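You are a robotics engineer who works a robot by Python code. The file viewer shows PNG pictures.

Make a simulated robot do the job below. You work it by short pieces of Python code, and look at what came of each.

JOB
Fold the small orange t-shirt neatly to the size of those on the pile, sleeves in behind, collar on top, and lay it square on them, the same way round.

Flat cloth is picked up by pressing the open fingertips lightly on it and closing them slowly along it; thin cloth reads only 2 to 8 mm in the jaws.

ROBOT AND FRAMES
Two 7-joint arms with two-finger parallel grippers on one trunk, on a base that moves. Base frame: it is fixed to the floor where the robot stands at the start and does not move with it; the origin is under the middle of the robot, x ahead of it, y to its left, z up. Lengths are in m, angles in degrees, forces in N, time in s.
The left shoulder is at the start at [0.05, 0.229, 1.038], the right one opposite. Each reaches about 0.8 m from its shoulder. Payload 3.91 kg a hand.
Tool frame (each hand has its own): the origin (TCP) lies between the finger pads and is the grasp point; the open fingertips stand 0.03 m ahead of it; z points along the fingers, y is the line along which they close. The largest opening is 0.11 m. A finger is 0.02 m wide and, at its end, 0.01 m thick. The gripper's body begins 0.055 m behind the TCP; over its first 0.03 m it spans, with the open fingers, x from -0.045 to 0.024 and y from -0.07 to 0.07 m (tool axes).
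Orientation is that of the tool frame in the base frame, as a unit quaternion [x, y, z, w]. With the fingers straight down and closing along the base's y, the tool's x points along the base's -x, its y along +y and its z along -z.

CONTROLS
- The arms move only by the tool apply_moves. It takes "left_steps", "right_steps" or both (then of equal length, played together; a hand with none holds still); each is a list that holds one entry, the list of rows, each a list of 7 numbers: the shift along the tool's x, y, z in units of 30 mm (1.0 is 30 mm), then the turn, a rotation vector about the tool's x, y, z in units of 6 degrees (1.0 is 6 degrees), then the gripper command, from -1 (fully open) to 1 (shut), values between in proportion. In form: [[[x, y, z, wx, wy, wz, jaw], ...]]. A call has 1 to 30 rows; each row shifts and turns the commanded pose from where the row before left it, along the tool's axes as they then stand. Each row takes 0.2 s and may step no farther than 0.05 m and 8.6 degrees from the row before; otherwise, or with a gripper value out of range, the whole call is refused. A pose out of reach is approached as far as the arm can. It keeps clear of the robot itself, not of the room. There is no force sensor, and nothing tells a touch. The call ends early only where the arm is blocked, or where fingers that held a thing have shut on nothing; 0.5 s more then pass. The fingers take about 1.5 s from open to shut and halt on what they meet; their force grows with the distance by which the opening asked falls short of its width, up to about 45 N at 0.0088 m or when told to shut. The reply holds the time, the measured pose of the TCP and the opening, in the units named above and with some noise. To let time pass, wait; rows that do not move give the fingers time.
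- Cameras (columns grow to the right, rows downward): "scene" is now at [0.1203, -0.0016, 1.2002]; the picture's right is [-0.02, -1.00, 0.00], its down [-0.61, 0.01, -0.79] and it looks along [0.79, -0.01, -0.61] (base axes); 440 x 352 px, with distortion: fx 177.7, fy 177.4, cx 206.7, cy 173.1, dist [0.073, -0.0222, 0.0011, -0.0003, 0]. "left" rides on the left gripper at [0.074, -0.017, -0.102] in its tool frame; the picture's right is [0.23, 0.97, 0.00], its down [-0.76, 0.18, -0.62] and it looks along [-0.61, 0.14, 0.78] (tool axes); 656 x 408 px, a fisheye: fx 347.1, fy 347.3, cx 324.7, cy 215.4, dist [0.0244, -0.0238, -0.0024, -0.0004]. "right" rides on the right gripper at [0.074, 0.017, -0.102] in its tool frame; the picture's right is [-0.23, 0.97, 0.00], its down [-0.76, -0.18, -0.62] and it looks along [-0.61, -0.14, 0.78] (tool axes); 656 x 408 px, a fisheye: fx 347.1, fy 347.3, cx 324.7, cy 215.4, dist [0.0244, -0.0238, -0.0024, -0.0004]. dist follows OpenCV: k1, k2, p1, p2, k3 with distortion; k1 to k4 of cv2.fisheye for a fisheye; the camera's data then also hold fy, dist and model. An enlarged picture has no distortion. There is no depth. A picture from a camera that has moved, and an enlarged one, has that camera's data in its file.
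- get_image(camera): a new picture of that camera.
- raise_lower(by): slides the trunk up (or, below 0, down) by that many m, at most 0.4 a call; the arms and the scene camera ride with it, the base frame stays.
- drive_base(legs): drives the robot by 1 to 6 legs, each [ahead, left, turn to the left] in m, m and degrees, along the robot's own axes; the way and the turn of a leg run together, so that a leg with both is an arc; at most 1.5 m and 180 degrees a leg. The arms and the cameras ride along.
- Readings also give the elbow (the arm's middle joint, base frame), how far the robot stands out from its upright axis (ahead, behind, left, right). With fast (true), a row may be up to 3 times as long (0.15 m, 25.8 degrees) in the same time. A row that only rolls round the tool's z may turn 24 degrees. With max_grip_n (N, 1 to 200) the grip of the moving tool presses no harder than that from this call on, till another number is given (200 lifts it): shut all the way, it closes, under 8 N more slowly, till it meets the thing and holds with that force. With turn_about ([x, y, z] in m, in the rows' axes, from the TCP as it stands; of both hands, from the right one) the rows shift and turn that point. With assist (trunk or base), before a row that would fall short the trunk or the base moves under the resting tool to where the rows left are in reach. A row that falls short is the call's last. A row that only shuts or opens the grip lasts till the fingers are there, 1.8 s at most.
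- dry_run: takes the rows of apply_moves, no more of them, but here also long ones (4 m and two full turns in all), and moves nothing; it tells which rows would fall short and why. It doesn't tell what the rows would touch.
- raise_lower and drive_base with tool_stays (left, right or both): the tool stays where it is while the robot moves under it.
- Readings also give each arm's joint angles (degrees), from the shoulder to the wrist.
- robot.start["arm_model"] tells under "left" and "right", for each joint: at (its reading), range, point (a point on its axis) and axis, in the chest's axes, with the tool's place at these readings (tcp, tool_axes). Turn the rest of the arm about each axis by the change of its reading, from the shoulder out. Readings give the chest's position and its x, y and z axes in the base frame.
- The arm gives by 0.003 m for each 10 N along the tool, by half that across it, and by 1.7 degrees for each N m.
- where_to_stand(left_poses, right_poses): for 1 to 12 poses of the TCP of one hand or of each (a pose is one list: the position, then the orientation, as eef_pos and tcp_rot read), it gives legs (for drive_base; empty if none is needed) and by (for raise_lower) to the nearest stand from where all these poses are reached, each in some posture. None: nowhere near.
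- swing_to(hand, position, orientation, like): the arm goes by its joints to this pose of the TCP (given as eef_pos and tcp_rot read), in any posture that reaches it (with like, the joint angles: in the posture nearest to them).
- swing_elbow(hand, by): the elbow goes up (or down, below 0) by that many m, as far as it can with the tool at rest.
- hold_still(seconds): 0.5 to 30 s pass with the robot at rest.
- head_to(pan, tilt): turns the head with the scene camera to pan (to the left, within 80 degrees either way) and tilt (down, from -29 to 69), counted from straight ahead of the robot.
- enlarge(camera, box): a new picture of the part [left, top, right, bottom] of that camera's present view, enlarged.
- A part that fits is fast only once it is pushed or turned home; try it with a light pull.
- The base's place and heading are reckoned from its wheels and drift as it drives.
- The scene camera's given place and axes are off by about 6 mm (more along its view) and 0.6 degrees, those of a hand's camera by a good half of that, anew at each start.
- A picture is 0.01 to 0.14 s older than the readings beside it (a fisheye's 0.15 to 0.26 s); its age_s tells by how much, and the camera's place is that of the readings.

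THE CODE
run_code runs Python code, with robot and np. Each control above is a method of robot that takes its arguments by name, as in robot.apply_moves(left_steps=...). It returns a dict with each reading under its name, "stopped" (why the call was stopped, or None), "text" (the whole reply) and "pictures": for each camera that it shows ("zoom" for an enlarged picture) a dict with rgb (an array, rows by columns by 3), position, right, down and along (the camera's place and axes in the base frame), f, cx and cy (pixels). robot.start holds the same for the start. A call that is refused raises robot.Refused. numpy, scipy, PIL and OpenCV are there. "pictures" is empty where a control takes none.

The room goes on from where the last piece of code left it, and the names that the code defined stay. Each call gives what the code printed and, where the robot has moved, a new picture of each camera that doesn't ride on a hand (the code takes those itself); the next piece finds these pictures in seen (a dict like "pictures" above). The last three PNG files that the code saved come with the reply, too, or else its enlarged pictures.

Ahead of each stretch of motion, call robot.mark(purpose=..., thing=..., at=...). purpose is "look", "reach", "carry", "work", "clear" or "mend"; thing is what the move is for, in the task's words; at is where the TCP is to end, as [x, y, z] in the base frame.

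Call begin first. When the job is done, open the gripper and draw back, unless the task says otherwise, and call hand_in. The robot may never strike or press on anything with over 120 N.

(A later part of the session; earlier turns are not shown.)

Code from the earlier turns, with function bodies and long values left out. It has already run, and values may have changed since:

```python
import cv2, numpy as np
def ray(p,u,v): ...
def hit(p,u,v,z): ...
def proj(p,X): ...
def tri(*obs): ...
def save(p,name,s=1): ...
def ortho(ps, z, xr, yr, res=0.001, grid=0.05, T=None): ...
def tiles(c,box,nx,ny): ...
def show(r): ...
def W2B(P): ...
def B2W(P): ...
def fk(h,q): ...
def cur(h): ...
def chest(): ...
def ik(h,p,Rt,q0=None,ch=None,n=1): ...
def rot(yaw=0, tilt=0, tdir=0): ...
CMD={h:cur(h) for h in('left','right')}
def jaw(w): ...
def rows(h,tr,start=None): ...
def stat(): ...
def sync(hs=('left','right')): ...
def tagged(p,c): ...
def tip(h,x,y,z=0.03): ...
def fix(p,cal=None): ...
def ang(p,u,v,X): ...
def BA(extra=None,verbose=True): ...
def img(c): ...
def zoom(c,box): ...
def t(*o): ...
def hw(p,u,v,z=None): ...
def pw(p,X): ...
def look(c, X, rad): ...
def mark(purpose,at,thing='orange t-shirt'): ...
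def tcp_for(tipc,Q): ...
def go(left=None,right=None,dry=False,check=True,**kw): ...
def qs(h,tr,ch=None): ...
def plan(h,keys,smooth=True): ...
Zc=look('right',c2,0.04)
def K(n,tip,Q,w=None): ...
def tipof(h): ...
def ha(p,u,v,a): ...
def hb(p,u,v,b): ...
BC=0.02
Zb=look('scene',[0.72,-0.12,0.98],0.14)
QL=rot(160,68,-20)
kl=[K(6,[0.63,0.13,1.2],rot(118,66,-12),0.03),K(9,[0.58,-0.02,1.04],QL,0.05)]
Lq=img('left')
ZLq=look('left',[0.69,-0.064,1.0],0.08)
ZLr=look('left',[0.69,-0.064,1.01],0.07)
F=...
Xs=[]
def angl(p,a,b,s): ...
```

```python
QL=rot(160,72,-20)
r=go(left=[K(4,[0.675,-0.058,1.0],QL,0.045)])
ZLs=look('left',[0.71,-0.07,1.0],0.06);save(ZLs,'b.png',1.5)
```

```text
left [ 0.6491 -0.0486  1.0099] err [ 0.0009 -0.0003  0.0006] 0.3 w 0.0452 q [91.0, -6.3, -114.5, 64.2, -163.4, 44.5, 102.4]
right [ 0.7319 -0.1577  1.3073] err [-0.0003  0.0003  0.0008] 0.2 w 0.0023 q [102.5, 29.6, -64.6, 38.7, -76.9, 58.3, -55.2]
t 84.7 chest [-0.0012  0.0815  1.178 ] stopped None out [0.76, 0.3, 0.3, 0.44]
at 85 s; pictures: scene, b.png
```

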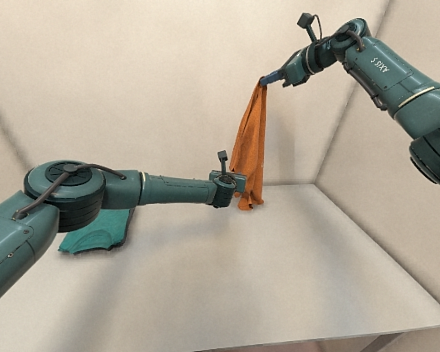

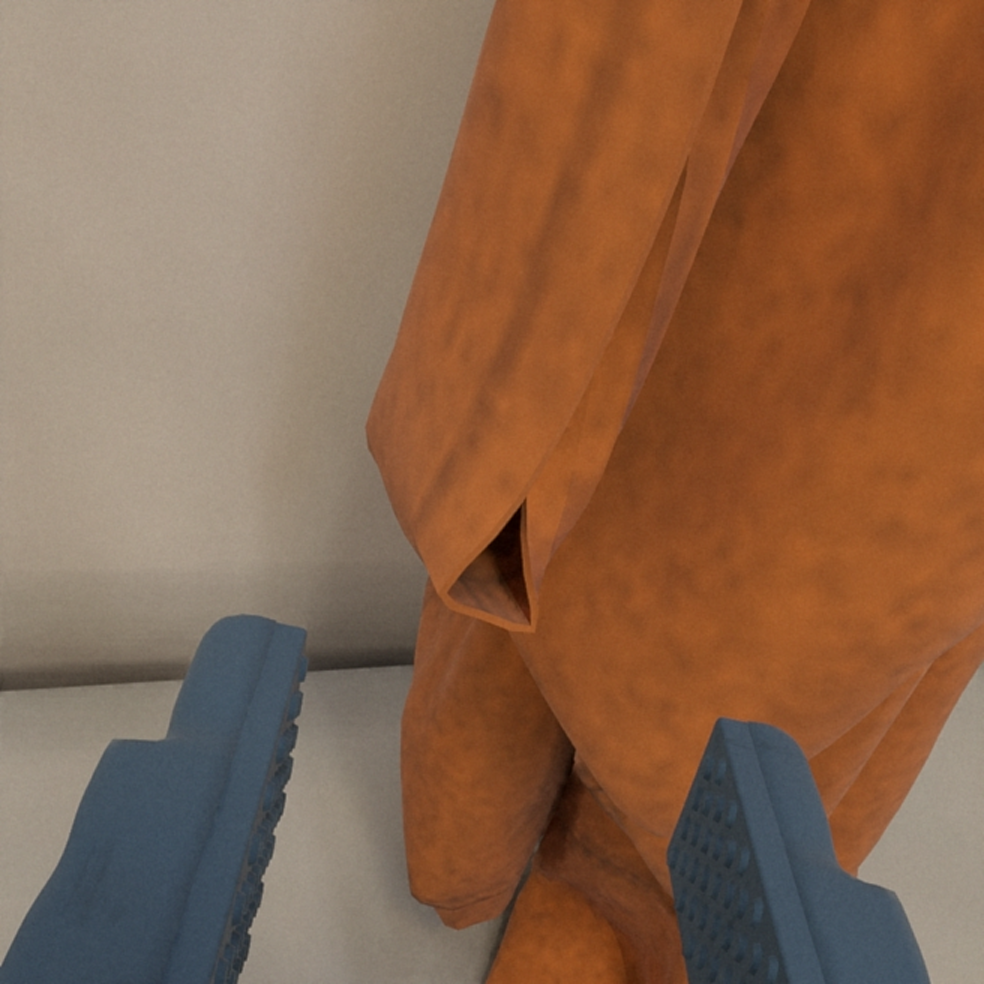

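```python
G4=[(534,631),(441,597),(526,497),(688,157),(367,428)]
Xs=[]
for (s_,q_,r_),g in zip(F,G4):
    Xs.append(t((ZLq,q_[0]/1.5,q_[1]/1.5),(ZLr,r_[0]/1.5,r_[1]/1.5),(ZLs,g[0]/1.5,g[1]/1.5)))
for i,j in((0,3),(0,2),(1,3),(0,4)):
    s1=angl(ZLq,F[i][1],F[j][1],1.5);s2=angl(ZLs,G4[i],G4[j],1.5)
    d12=np.linalg.norm(ZLq['position']-ZLs['position'])
    print(d12/(s2/s1-1),np.linalg.norm(W2B((Xs[i]+Xs[j])/2)-ZLs['position']))
```

```text
[ 0.7188 -0.0846  0.9767] [0.0004 0.0004 0.0007]
[ 0.7184 -0.0681  0.9847] [0.0002 0.0006 0.0008]
[ 0.7328 -0.0842  0.9906] [0.0005 0.0004 0.0008]
[ 0.7661 -0.1107  1.024 ] [0.0002 0.0008 0.0007]
[ 0.7846 -0.0744  0.9624] [0.0009 0.0003 0.0012]
0.19847860598380065 0.2119002340101968
0.2006550248044558 0.20449764187071615
0.19204948427959379 0.2062857154620514
0.1828615354327258 0.22985904220854292
at 85 s; pictures: none, as the robot has not moved
```

```python
QL=rot(160,72,-20)
r=go(left=[K(3,[0.715,-0.072,0.993],QL,0.045),K(3,[0.749,-0.083,0.984],QL,0.045)])
Zc=look('left',[0.73,-0.08,0.985],0.06);save(Zc,'a.png',1.3)
```

```text
NOT RUN: left hand would fall short: row 6 (row 6: joint 2 at its end (1 is at the shoulder); short by 0.006 m and 0.0 degrees; the last pose is in reach with the trunk moved by -0.05 m; with assist the robot looks for a place from which the rows are in reach)
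Traceback (most recent call last):
  File "code52", line 3, in <module>
    r=go(left=[K(3,[0.715,-0.072,0.993],QL,0.045),K(3,[0.749,-0.083,0.984],QL,0.045)])
  File "code17", line 9, in go
    print('NOT RUN:',d['text']);raise RuntimeError('short')
                                ^^^^^^^^^^^^^^^^^^^^^^^^^^^
RuntimeError: short
at 85 s; pictures: scene
```

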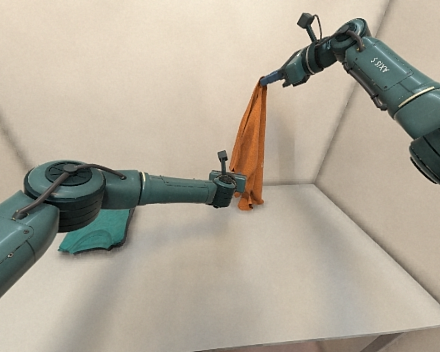

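```python
QL=rot(154,72,-26)
r=go(left=[K(3,[0.715,-0.070,0.993],QL,0.045),K(3,[0.748,-0.085,0.984],QL,0.045)])
Zc=look('left',[0.73,-0.08,0.985],0.06);save(Zc,'a.png',1.3)
```

```text
left [ 0.7221 -0.0719  0.9933] err [-0.0003  0.0006  0.    ] 0.1 w 0.0452 q [76.1, -23.7, -88.7, 14.2, -155.3, 13.6, 58.4]
right [ 0.732  -0.1581  1.3068] err [-0.0003 -0.0001  0.0003] 0.0 w 0.0023 q [102.6, 29.5, -64.6, 38.5, -76.9, 58.4, -55.3]
t 86.9 chest [-0.0011  0.0814  1.1772] stopped None out [0.76, 0.3, 0.3, 0.44]
at 88 s; pictures: scene, a.png
```

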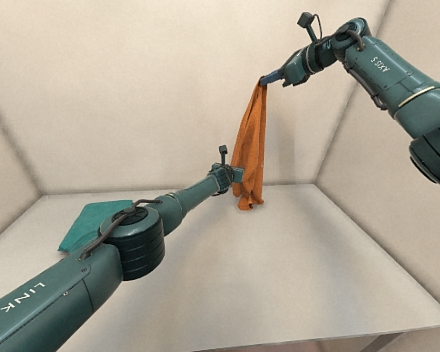

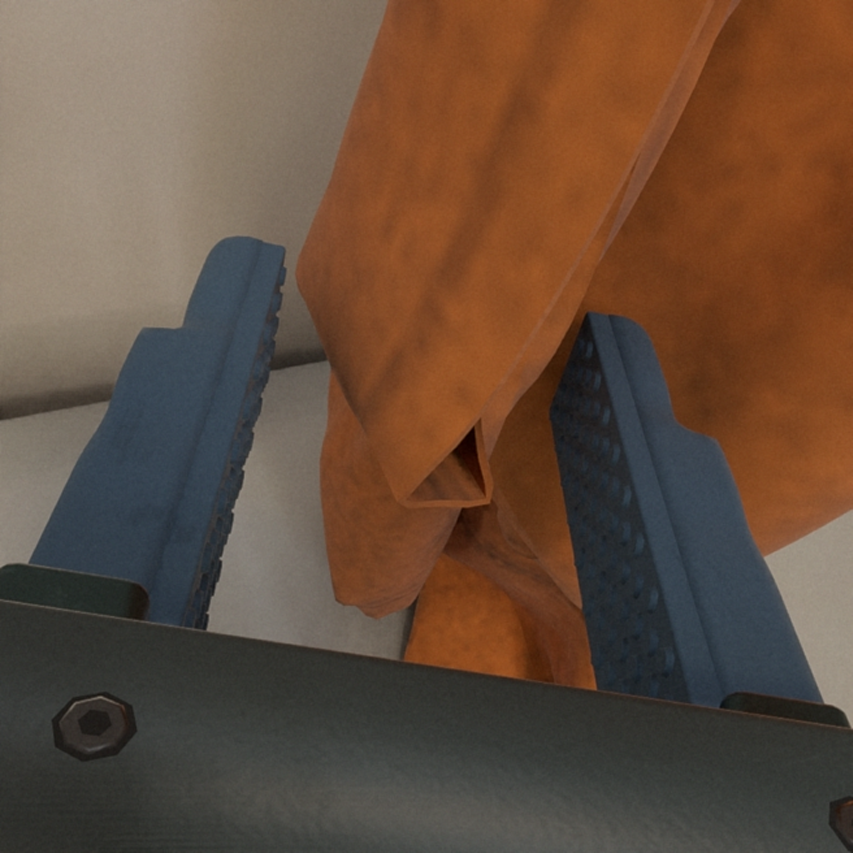

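```python
P,Q=cur('left')
for a,b in(((490,503),(534,631)),((402,503),(441,597)),((298,268),(367,428))):
    X=t((Zc,a[0]/1.3,a[1]/1.3),(ZLs,b[0]/1.5,b[1]/1.5));print('  tool',Q.T@(X-P))
```

```text
[ 0.7211 -0.0871  0.9754] [0.0022 0.0022]
  tool [-0.0152  0.0141  0.011 ]
[ 0.721  -0.0704  0.9832] [0.0022 0.0022]
  tool [-0.0102 -0.0008  0.0016]
[ 0.7844 -0.076   0.9643] [0.0028 0.0028]
  tool [-0.0096 -0.0235  0.064 ]
at 88 s; pictures: none, as the robot has not moved
```

```python
P,Q=CMD['left']
r=go(left=[(2,P+Q@np.array([-0.005,0.003,0.0]),Q,0.03),(4,None,None,0.0),(1,None,None,0.0)])
Zc=look('left',[0.73,-0.08,0.985],0.06);save(Zc,'a.png',1.3)
Zd=zoom('right',[240,60,400,220]);save(Zd,'b.png',1.2)
```

```text
left [ 0.7191 -0.0743  0.9883] err [-0.0005  0.0002 -0.0002] 0.2 w 0.0026 q [75.5, -23.9, -89.0, 14.3, -158.2, 13.7, 61.1]
right [ 0.732  -0.1581  1.3068] err [-0.0003 -0.0001  0.0003] 0.0 w 0.0023 q [102.6, 29.5, -64.6, 38.5, -76.9, 58.4, -55.3]
t 90.5 chest [-0.0011  0.0814  1.1772] stopped None out [0.76, 0.3, 0.3, 0.44]
at 90 s; pictures: scene, a.png, b.png
```

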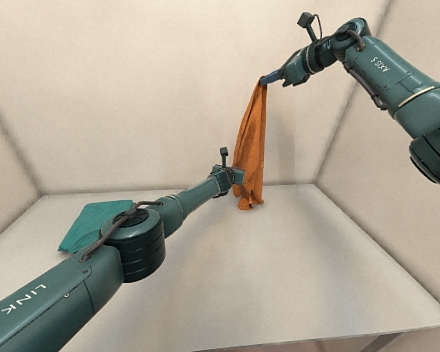

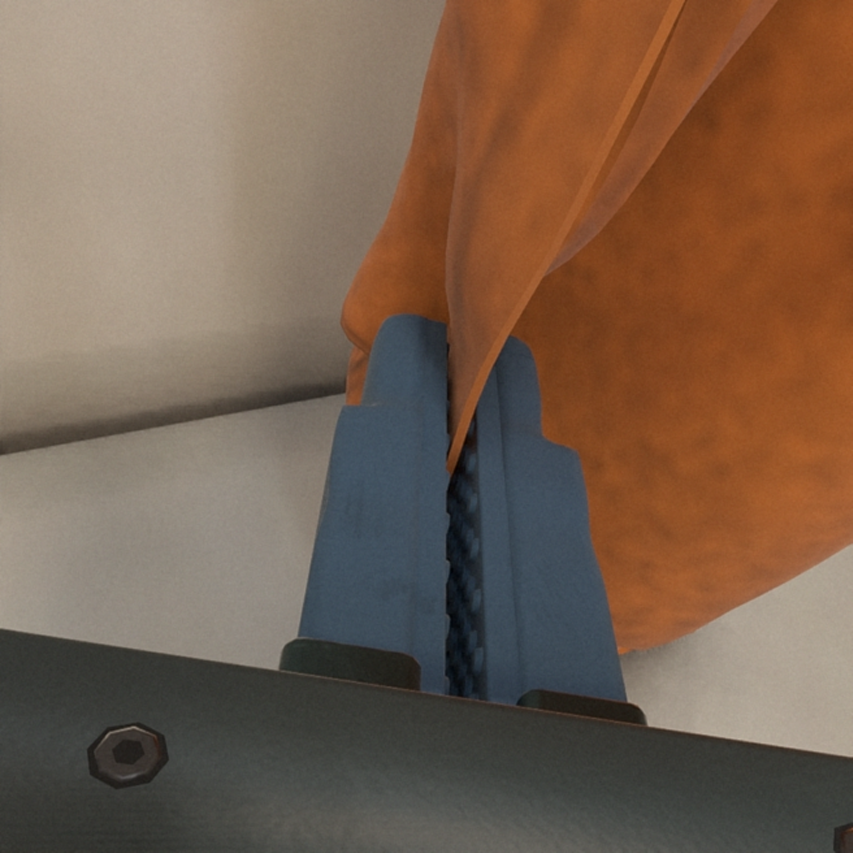

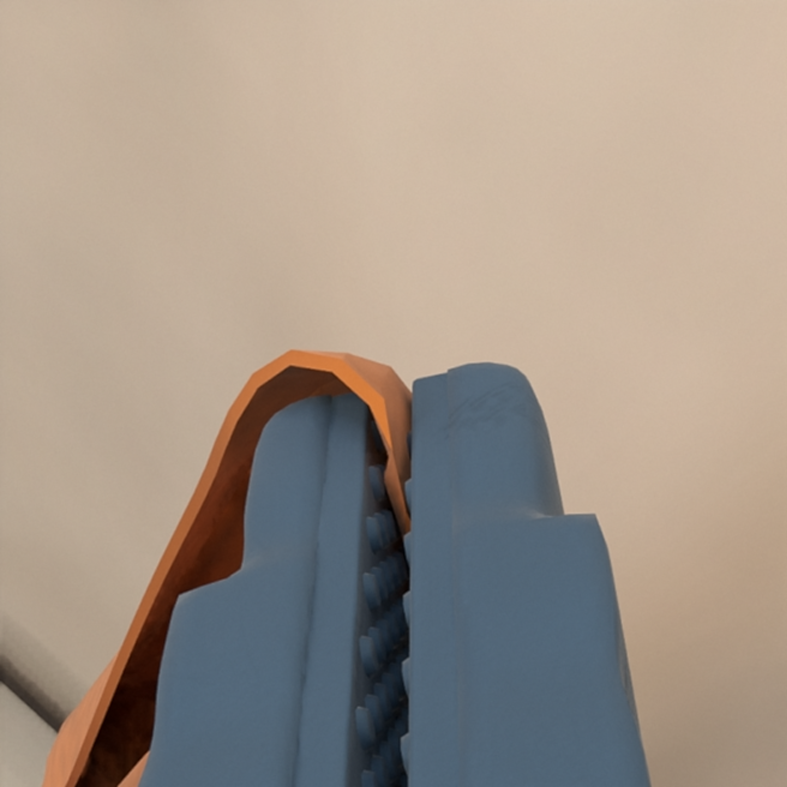

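```python
kl=[K(3,[0.72,-0.05,1.03],rot(145,70,-25),0),K(6,[0.71,0.09,1.15],rot(115,66,-15),0),K(6,[0.73,BC+0.15,1.31],rot(88,63,-8),0)]
kr=[K(3,[0.745,-0.138,1.30],CMD['right'][1],0),K(12,[0.73,BC-0.152,1.31],rot(-115,65,43),0)]
tl,tr_=plan('left',kl),plan('right',kr)
print([round(np.linalg.norm(a[0]+.03*a[1][:,2]-b[0]-.03*b[1][:,2]),3) for a,b in zip(tl,tr_)])
mark('mend',[0.70,0.17,1.32])
r=go(left=kl,right=kr)
Za=look('scene',[0.72,BC,1.1],0.36);save(Za,'a.png',2.3)
save(img('left'),'b.png',1.3);save(img('right'),'c.png',1.3)
```

```text
[np.float64(0.311), np.float64(0.298), np.float64(0.285), np.float64(0.276), np.float64(0.27), np.float64(0.268), np.float64(0.27), np.float64(0.273), np.float64(0.275), np.float64(0.275), np.float64(0.276), np.float64(0.281), np.float64(0.288), np.float64(0.296), np.float64(0.302)]
left [0.7034 0.1731 1.3237] err [-0.0001 -0.0006  0.0001] 0.2 w 0.0026 q [125.8, 13.5, -111.8, 57.2, -93.4, 47.0, -40.2]
right [ 0.7099 -0.1503  1.3231] err [-0.0002  0.0002  0.0004] 0.2 w 0.0023 q [104.8, 29.4, -63.5, 37.5, -74.0, 65.5, -56.1]
t 93.9 chest [-0.0012  0.0815  1.1774] stopped None out [0.74, 0.3, 0.36, 0.44]
at 96 s; pictures: scene, a.png, b.png, c.png
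```

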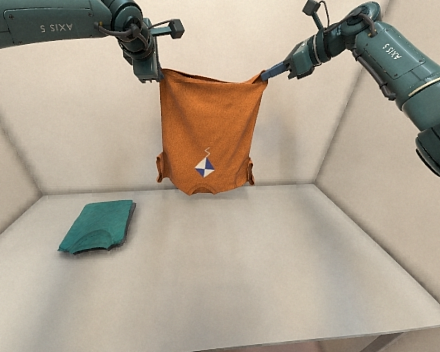

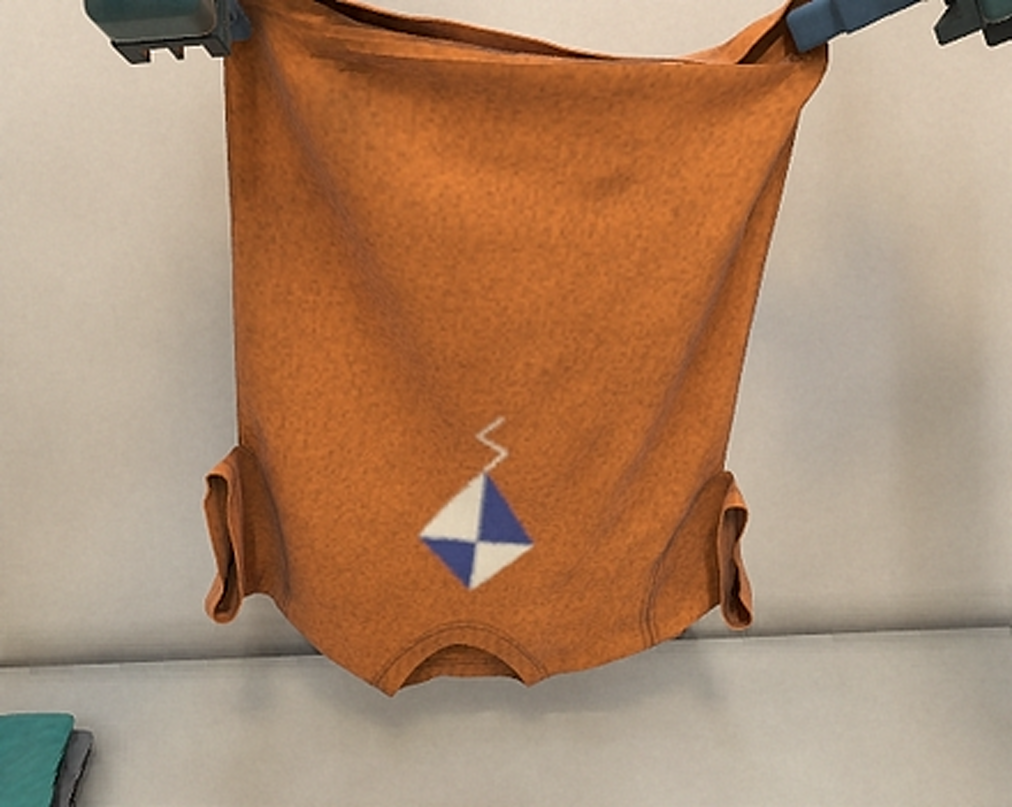

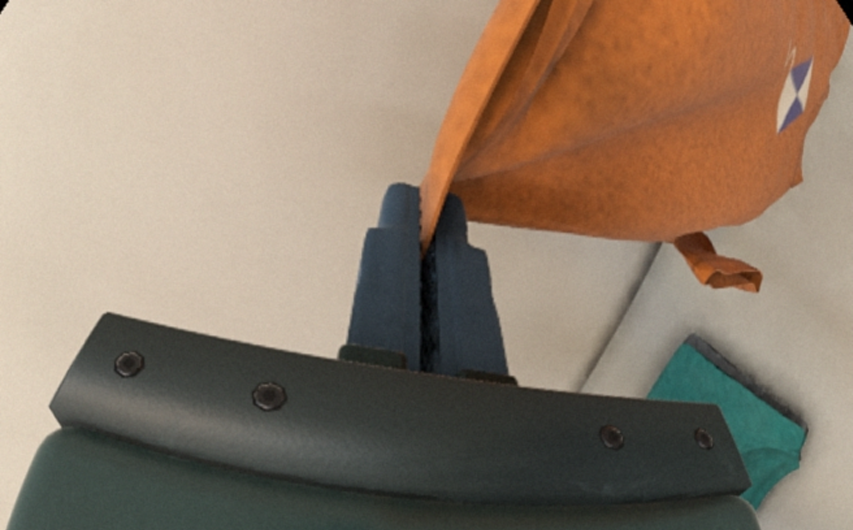

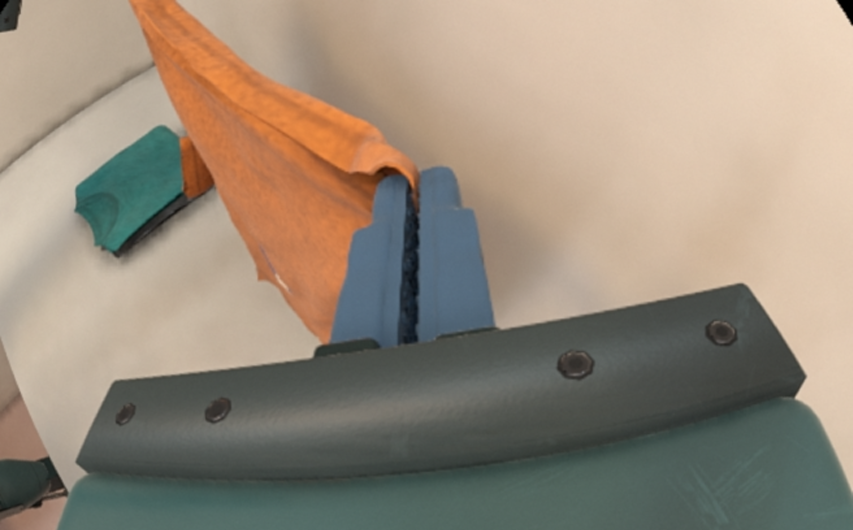

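```python
hl,hr=BC+0.15,BC-0.152
kl=[K(8,[0.50,hl,1.285],rot(88,50,-8),0),K(4,[0.53,hl,1.21],rot(88,46,-8),0),K(8,[0.71,hl,1.04],rot(88,45,-8),0)]
kr=[K(8,[0.50,hr,1.285],rot(-105,60,65),0),K(4,[0.53,hr,1.21],rot(-108,58,62),0),K(8,[0.71,hr,1.04],rot(-125,55,40),0)]
mark('work',[0.69,0.17,1.06])
r=go(left=kl,right=kr)
Za=look('scene',[0.6,BC,0.88],0.33);save(Za,'a.png',2.3)
```

```text
left [0.6897 0.1723 1.0604] err [ 0.0007 -0.0007 -0.0008] 0.3 w 0.0026 q [109.7, 14.9, -122.2, 69.1, -100.6, 41.1, -25.8]
right [ 0.6918 -0.1476  1.0567] err [ 0.0006  0.0001 -0.0005] 0.2 w 0.0023 q [78.4, 43.6, -71.3, 67.1, -81.1, 44.7, -40.6]
t 100.9 chest [-0.0013  0.0814  1.178 ] stopped None out [0.72, 0.3, 0.36, 0.5]
at 102 s; pictures: scene, a.png
```

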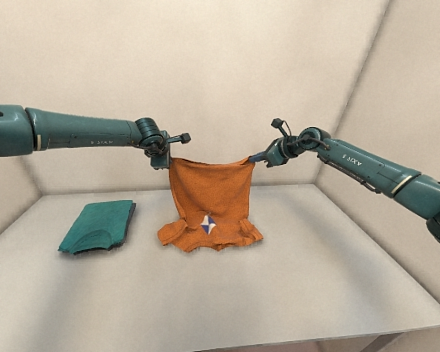

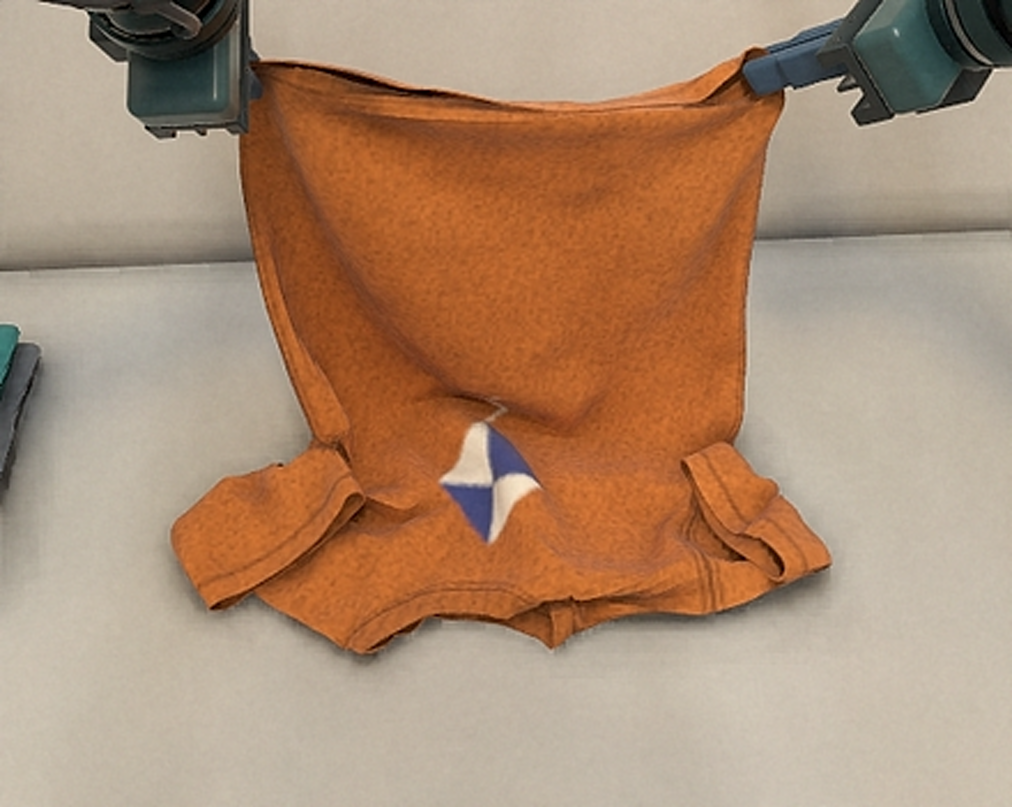

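```python
print(hw(Za,352/2.3,652/2.3,0.79),hw(Za,553/2.3,650/2.3,0.79),hw(Za,712/2.3,612/2.3,0.79),hw(Za,260/2.3,597/2.3,0.79))
kl=[K(7,[0.765,hl,0.885],rot(88,58,-8),0),K(2,[0.767,hl,0.88],rot(88,58,-8),0.035),K(4,[0.70,hl+0.02,0.96],rot(88,52,-8),0.045),K(8,[0.47,0.17,0.93],rot(85,35,-8),0.045)]
kr=[K(7,[0.765,hr,0.885],rot(-135,60,22),0),K(2,[0.767,hr,0.88],rot(-135,60,22),0.035),K(4,[0.70,hr-0.03,0.96],rot(-125,52,25),0.045),K(8,[0.47,-0.14,0.93],rot(-90,35,10),0.045)]
go(left=kl,right=kr,dry=True)
```

```text
[0.5122 0.1142 0.79  ] [0.5068 0.0029 0.79  ] [ 0.5255 -0.0917  0.79  ] [0.5509 0.1682 0.79  ]
left 21 rows; max step 0.036 2.2
right 21 rows; max step 0.037 5.4
every row is in reach
at 102 s; pictures: scene
```

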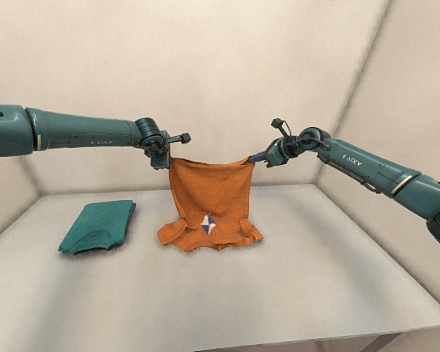

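```python
kl=[K(7,[0.765,hl,0.885],rot(88,58,-8),0),K(2,[0.767,hl,0.88],rot(88,58,-8),0.035),K(4,[0.70,hl+0.02,0.95],rot(88,52,-8),0.045),K(8,[0.52,0.20,0.90],rot(100,10,-8),0.045)]
kr=[K(7,[0.765,hr,0.885],rot(-135,60,22),0),K(2,[0.767,hr,0.88],rot(-135,60,22),0.035),K(4,[0.70,hr-0.03,0.95],rot(-125,52,25),0.045),K(8,[0.50,-0.13,0.90],rot(-100,10,10),0.045)]
mark('work',[0.52,0.2,0.93])
r=go(left=kl,right=kr)
ZS=look('scene',[0.57,0.05,0.8],0.26);save(ZS,'a.png',2.3)
ZL=look('left',[0.56,0.19,0.8],0.08);save(ZL,'b.png',1.5)
ZR=look('right',[0.54,-0.1,0.8],0.08);save(ZR,'c.png',1.5)
```

```text
left [0.5145 0.2    0.9302] err [-0.0003 -0.0007  0.0007] 0.2 w 0.0452 q [104.6, 24.8, -121.7, 91.7, -85.1, 58.8, -16.8]
right [ 0.4959 -0.1308  0.9302] err [0.0011 0.0001 0.0007] 0.2 w 0.0452 q [84.9, 49.1, -94.4, 101.8, -102.2, 75.7, -24.7]
t 106.6 chest [-0.0014  0.0814  1.178 ] stopped None out [0.57, 0.3, 0.41, 0.52]
at 107 s; pictures: scene, a.png, b.png, c.png
```

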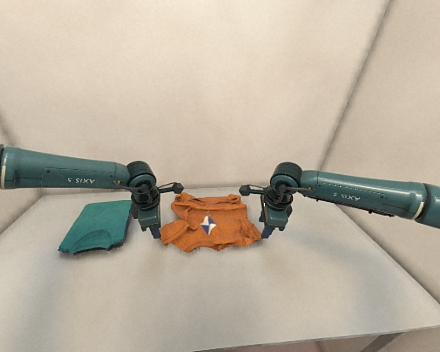

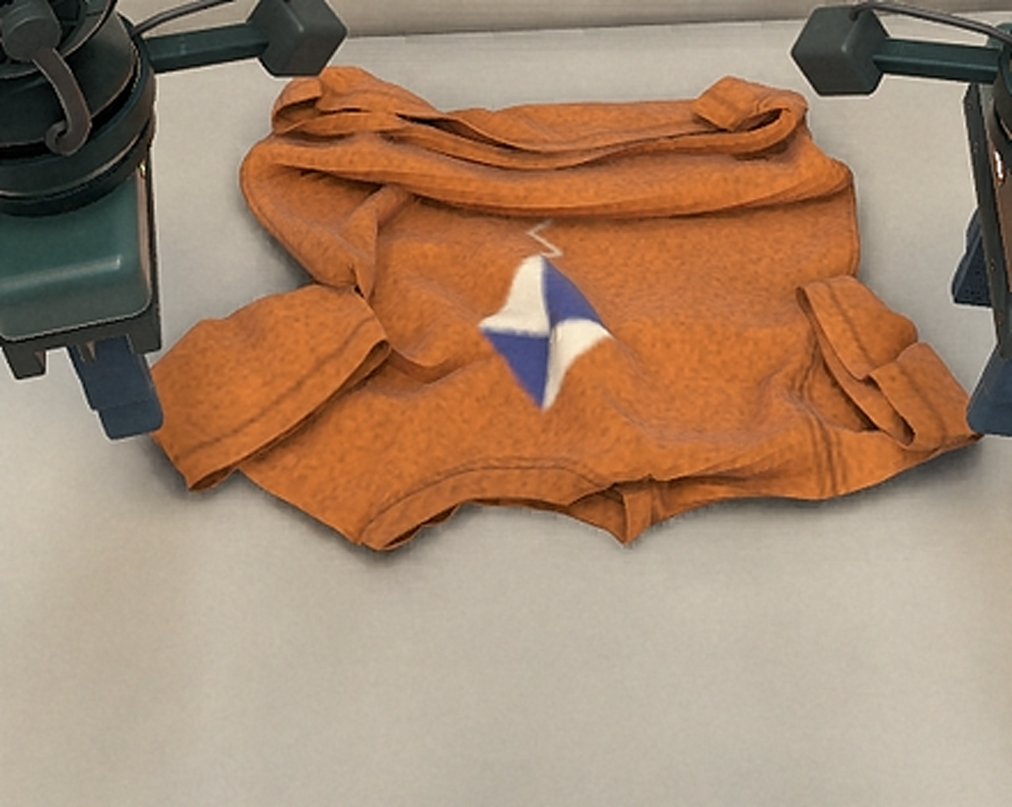

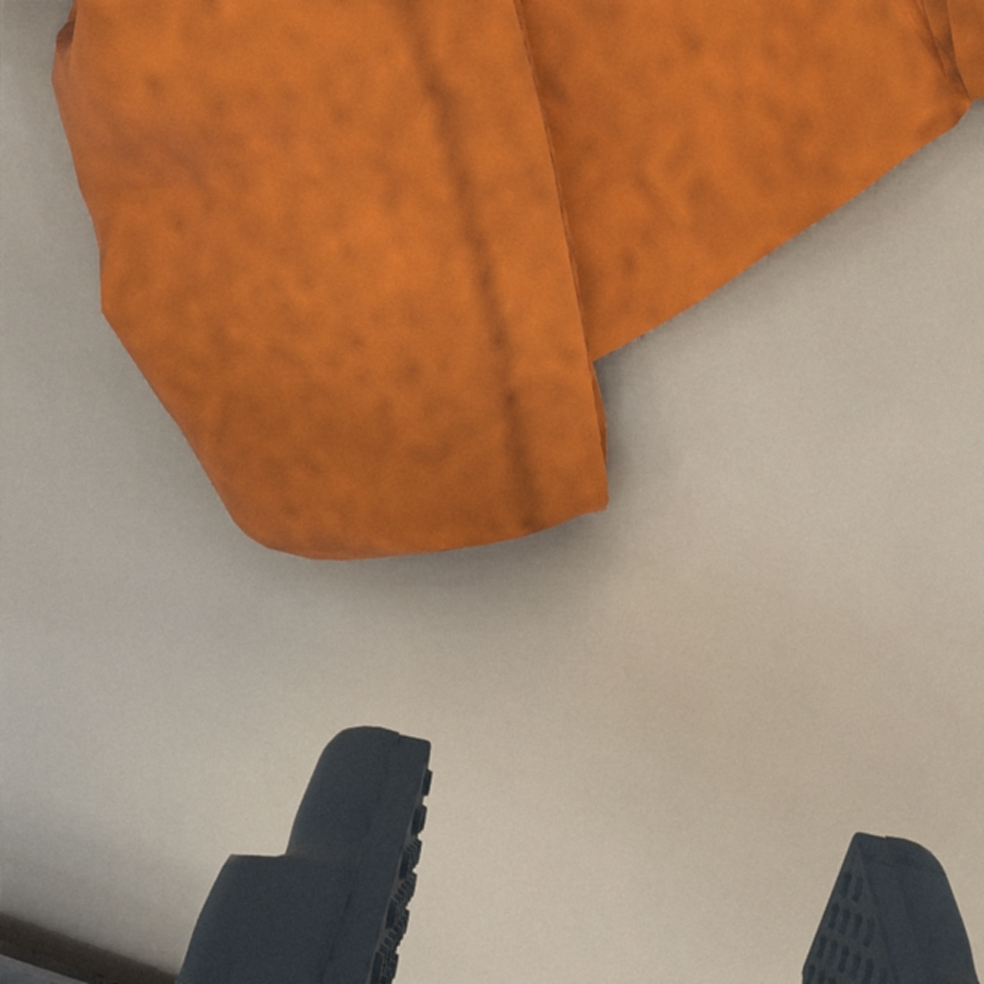

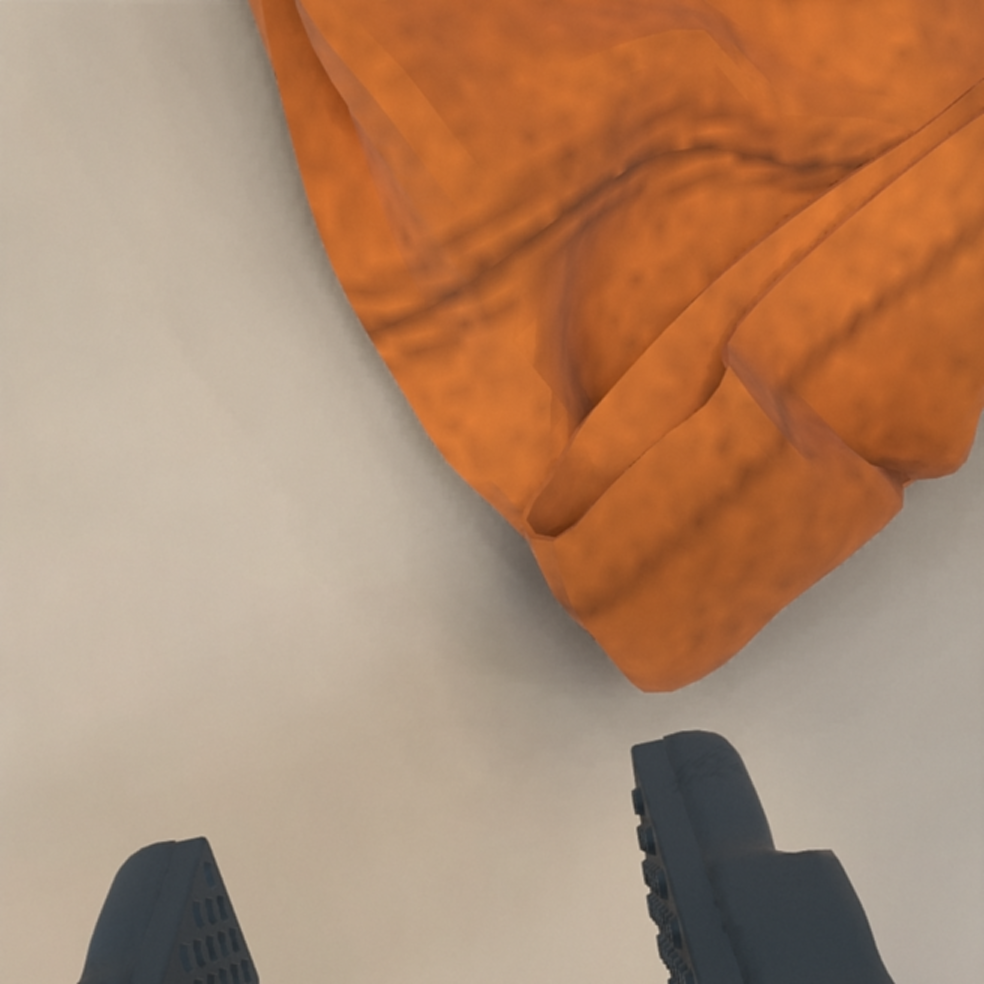

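```python
print('R shoulder');rs=t((ZS,822/2.3,499/2.3),(ZR,372/1.5,335/1.5))
print('R cuff top');t((ZS,908/2.3,449/2.3),(ZR,527/1.5,533/1.5))
print('R edge',hw(ZR,252/1.5,0,0.788),hw(ZR,440/1.5,450/1.5,0.788))
print('L cuff top');lc=t((ZS,191/2.3,490/2.3),(ZL,607/1.5,508/1.5))
print('L cross');t((ZS,241/2.3,469/2.3),(ZL,594/1.5,362/1.5))
print('L collar');t((ZS,362/2.3,545/2.3),(ZL,968/1.5,103/1.5))
ZL2=look('left',[0.59,0.15,0.8],0.09);save(ZL2,'a.png',1.5)
ZS2=look('scene',[0.58,0.18,0.8],0.08);save(ZS2,'b.png',2.2)
save(ortho([fix(ZS)],0.792,(0.45,0.85),(-0.22,0.32),res=0.0006,grid=0.05,T=W2B),'c.png')
```

```text
R shoulder
[ 0.5264 -0.0885  0.7869] [0.0007 0.0007]
R cuff top
[ 0.5366 -0.1257  0.8053] [0.0014 0.0014]
R edge [ 0.5276 -0.0437  0.788 ] [ 0.5298 -0.1095  0.788 ]
L cuff top
[0.5454 0.1912 0.7899] [0.0012 0.0012]
L cross
[0.5564 0.1707 0.7884] [0.001 0.001]
L collar
[0.5171 0.1154 0.7856] [0.0011 0.0011]
at 107 s; pictures: a.png, b.png, c.png
```

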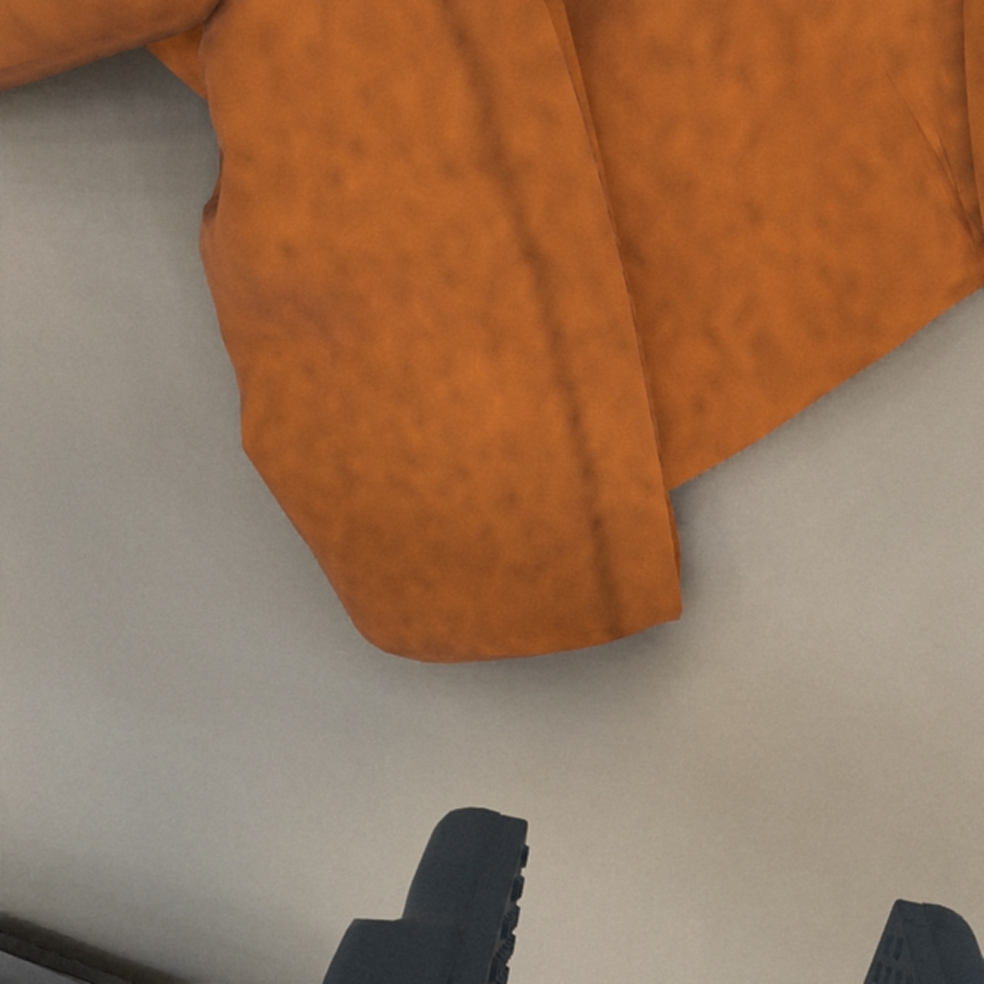

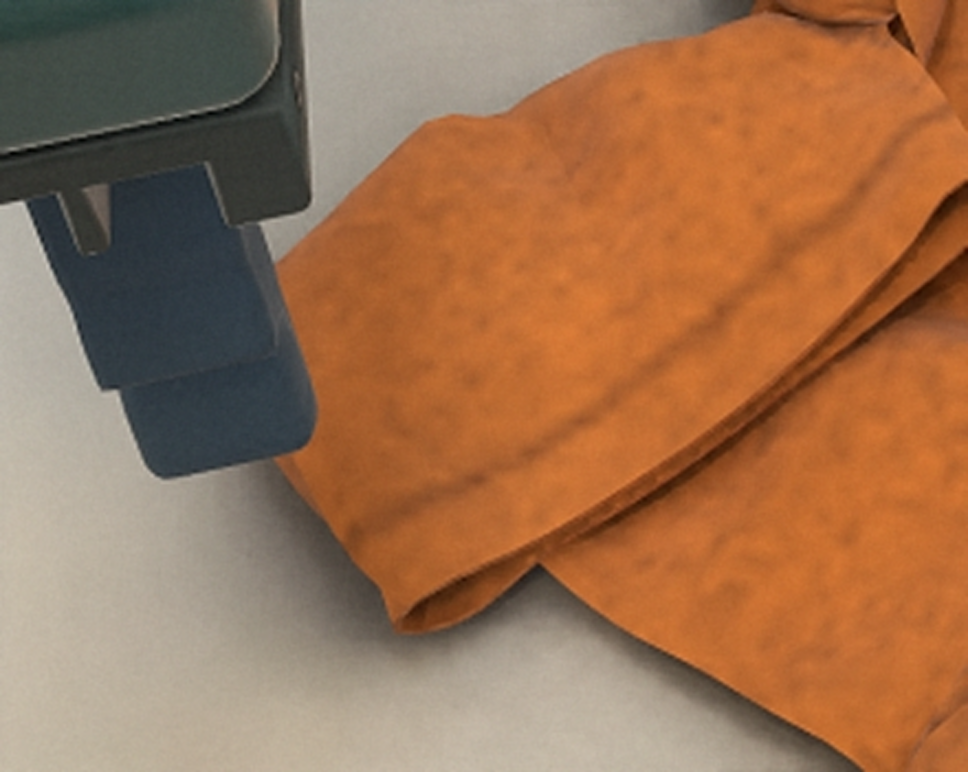

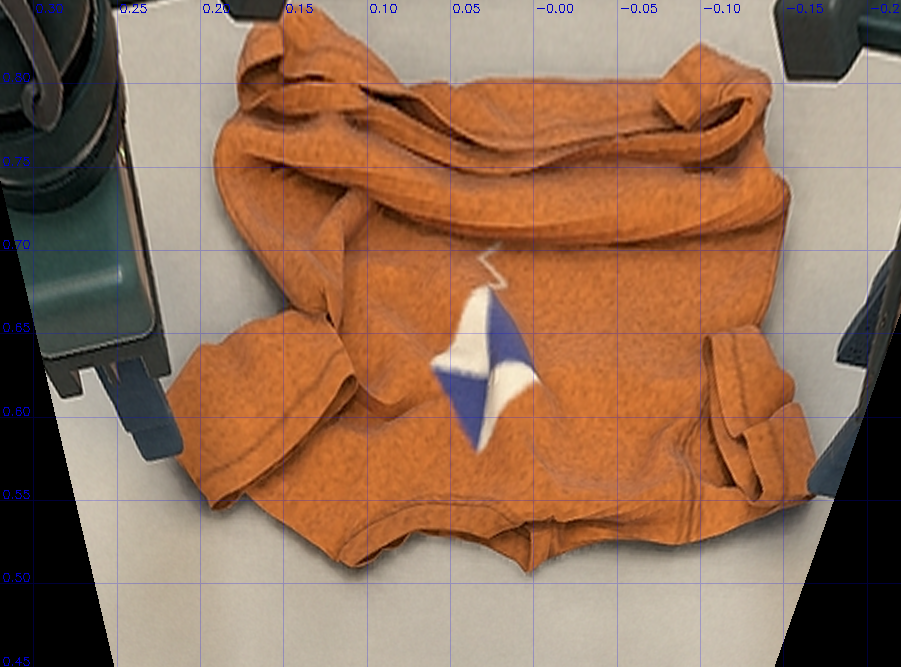

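```python
nL=np.array([0.82,-0.572,0]);eL=np.array([0.572,0.82,0])
cL=np.array([0.543,0.152,0])+0.0125*nL;cR=np.array([0.539,-0.086,0])
QL=rot(55,3,-35);QR=rot(-90,3,0)
up=lambda z:np.array([0,0,z])
mark('reach',cL+up(0.815))
r=go(left=[K(7,cL+up(0.794),QL,0.045)],right=[K(7,cR+up(0.794),QR,0.045)])
ZL=look('left',cL+up(0.79),0.06);save(ZL,'b.png',1.3)
ZR=look('right',cR+up(0.79),0.06);save(ZR,'c.png',1.3)
```

```text
left [0.5522 0.1447 0.8238] err [ 0.0002 -0.0011 -0.0002] 0.2 w 0.0452 q [85.2, 8.3, -117.1, 59.7, -80.5, 60.7, -75.5]
right [ 0.5381 -0.0857  0.8238] err [ 0.0006  0.0003 -0.0002] 0.2 w 0.0452 q [75.4, 30.6, -97.4, 75.4, -101.3, 70.7, -41.3]
t 108.4 chest [-0.0014  0.0814  1.178 ] stopped None out [0.61, 0.3, 0.33, 0.44]
at 108 s; pictures: scene, b.png, c.png
```

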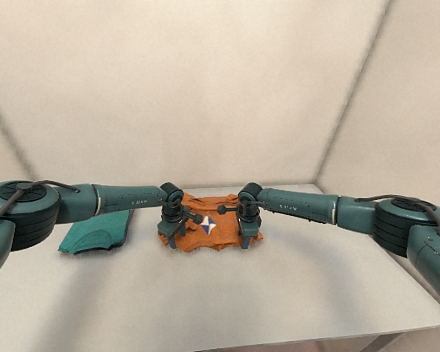

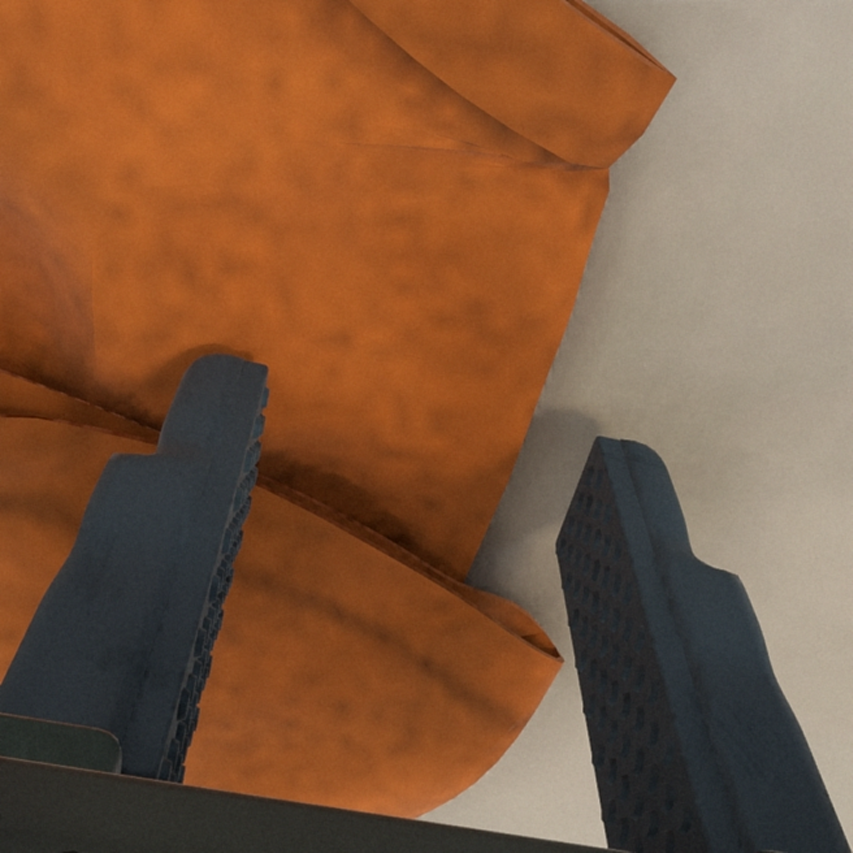

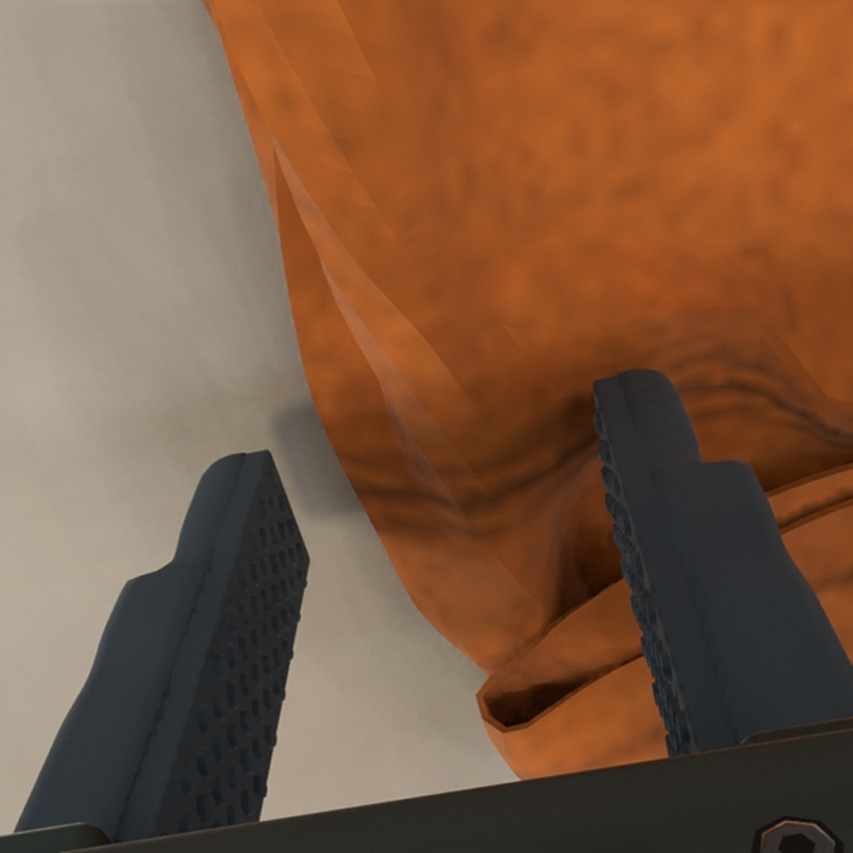

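```python
cL2=cL+0.024*eL;cR2=cR+[0,-0.005,0]
r=go(left=[K(1,cL+up(0.7905),QL,0.045),K(4,cL2+up(0.7905),QL,0.045),K(2,cL2+up(0.7835),QL,0.045)],right=[K(3,cR2+up(0.790),QR,0.045),K(4,cR2+up(0.7835),QR,0.045)],smooth=False)
print(tipof('left'),tipof('right'))
ZL=look('left',cL2+up(0.79),0.06);save(ZL,'b.png',1.3)
ZR=look('right',cR2+up(0.79),0.06);save(ZR,'c.png',1.3)
```

```text
left [0.5662 0.1649 0.8135] err [ 0.0005 -0.0006  0.    ] 0.2 w 0.0452 q [83.3, 8.9, -116.5, 55.2, -79.9, 60.5, -80.2]
right [ 0.5388 -0.0916  0.8131] err [ 0.0014 -0.0006 -0.0004] 0.3 w 0.0452 q [74.4, 30.8, -97.6, 74.4, -101.7, 69.4, -42.2]
t 110.0 chest [-0.0013  0.0814  1.178 ] stopped None out [0.63, 0.3, 0.33, 0.44]
[0.5676 0.1639 0.7835] [ 0.5405 -0.0916  0.7831]
at 110 s; pictures: scene, b.png, c.png
```

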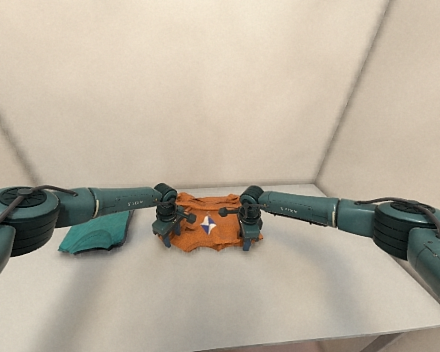

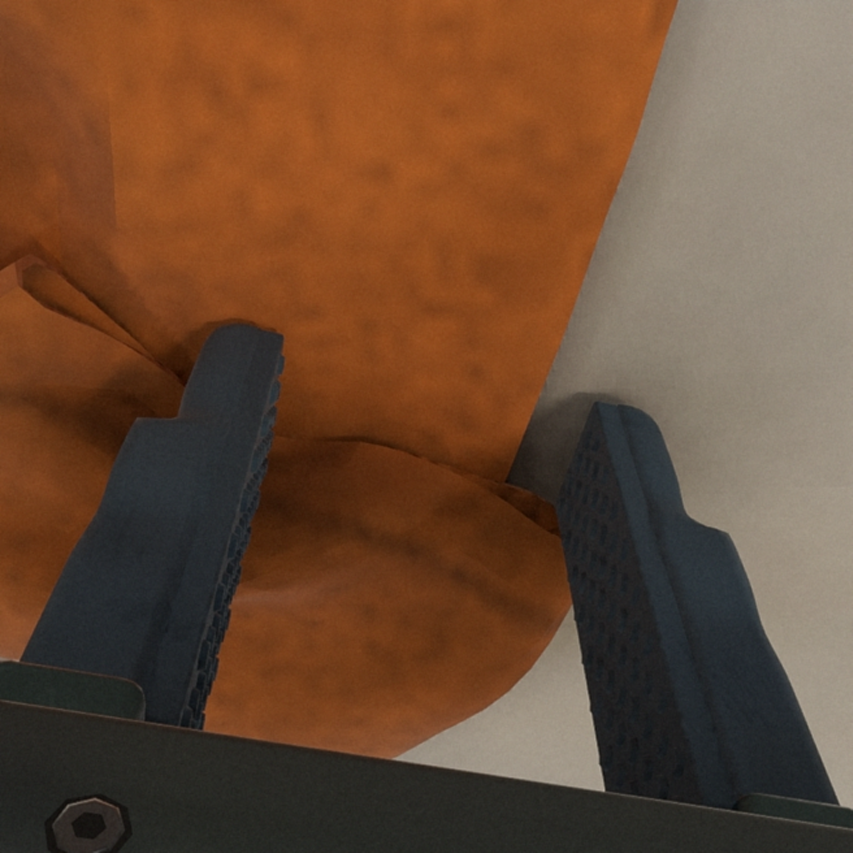

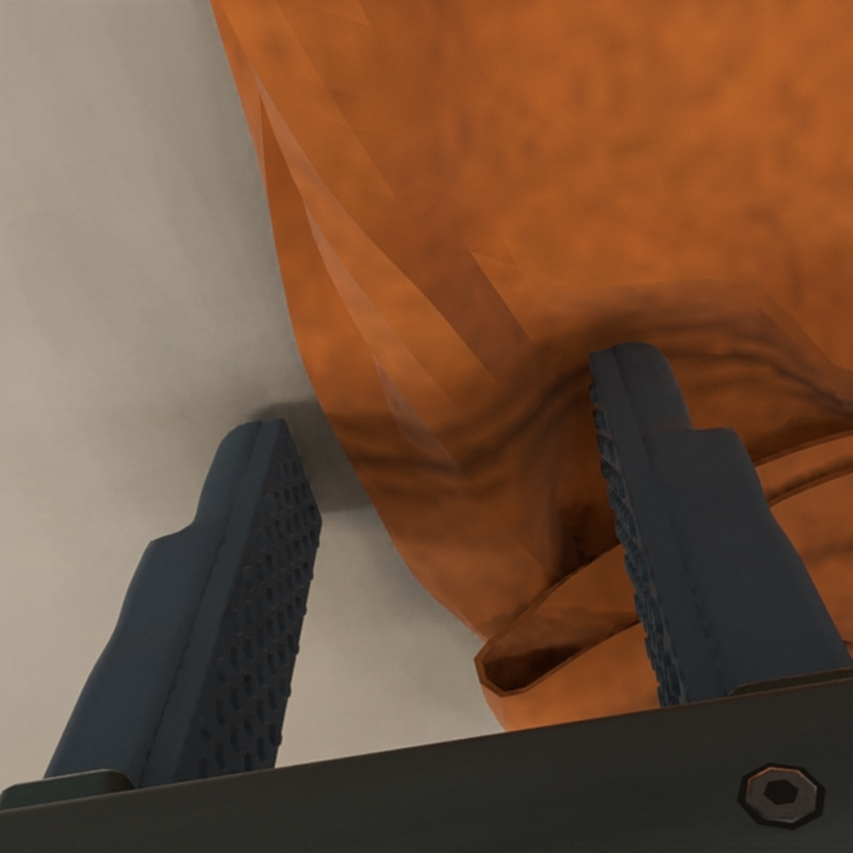

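```python
cL3=cL2-0.003*eL
r=go(left=[K(2,cL3+up(0.7785),QL,0.045)],right=[K(2,cR2+up(0.7785),QR,0.045)],smooth=False)
print(tipof('left'),tipof('right'))
ZL=look('left',cL2+up(0.79),0.06);save(ZL,'b.png',1.3)
ZR=look('right',cR2+up(0.79),0.06);save(ZR,'c.png',1.3)
```

```text
left [0.5648 0.1627 0.8101] err [ 0.0009 -0.0003  0.0016] 0.4 w 0.0452 q [82.9, 8.6, -116.7, 55.2, -80.3, 60.0, -79.7]
right [ 0.5389 -0.0913  0.8096] err [ 0.0014 -0.0003  0.0011] 0.3 w 0.0449 q [74.0, 30.5, -97.7, 73.8, -101.9, 69.0, -42.4]
t 110.8 chest [-0.0017  0.0814  1.1781] stopped None out [0.62, 0.3, 0.33, 0.44]
[0.5663 0.1617 0.7802] [ 0.5406 -0.0914  0.7796]
at 112 s; pictures: scene, b.png, c.png
```

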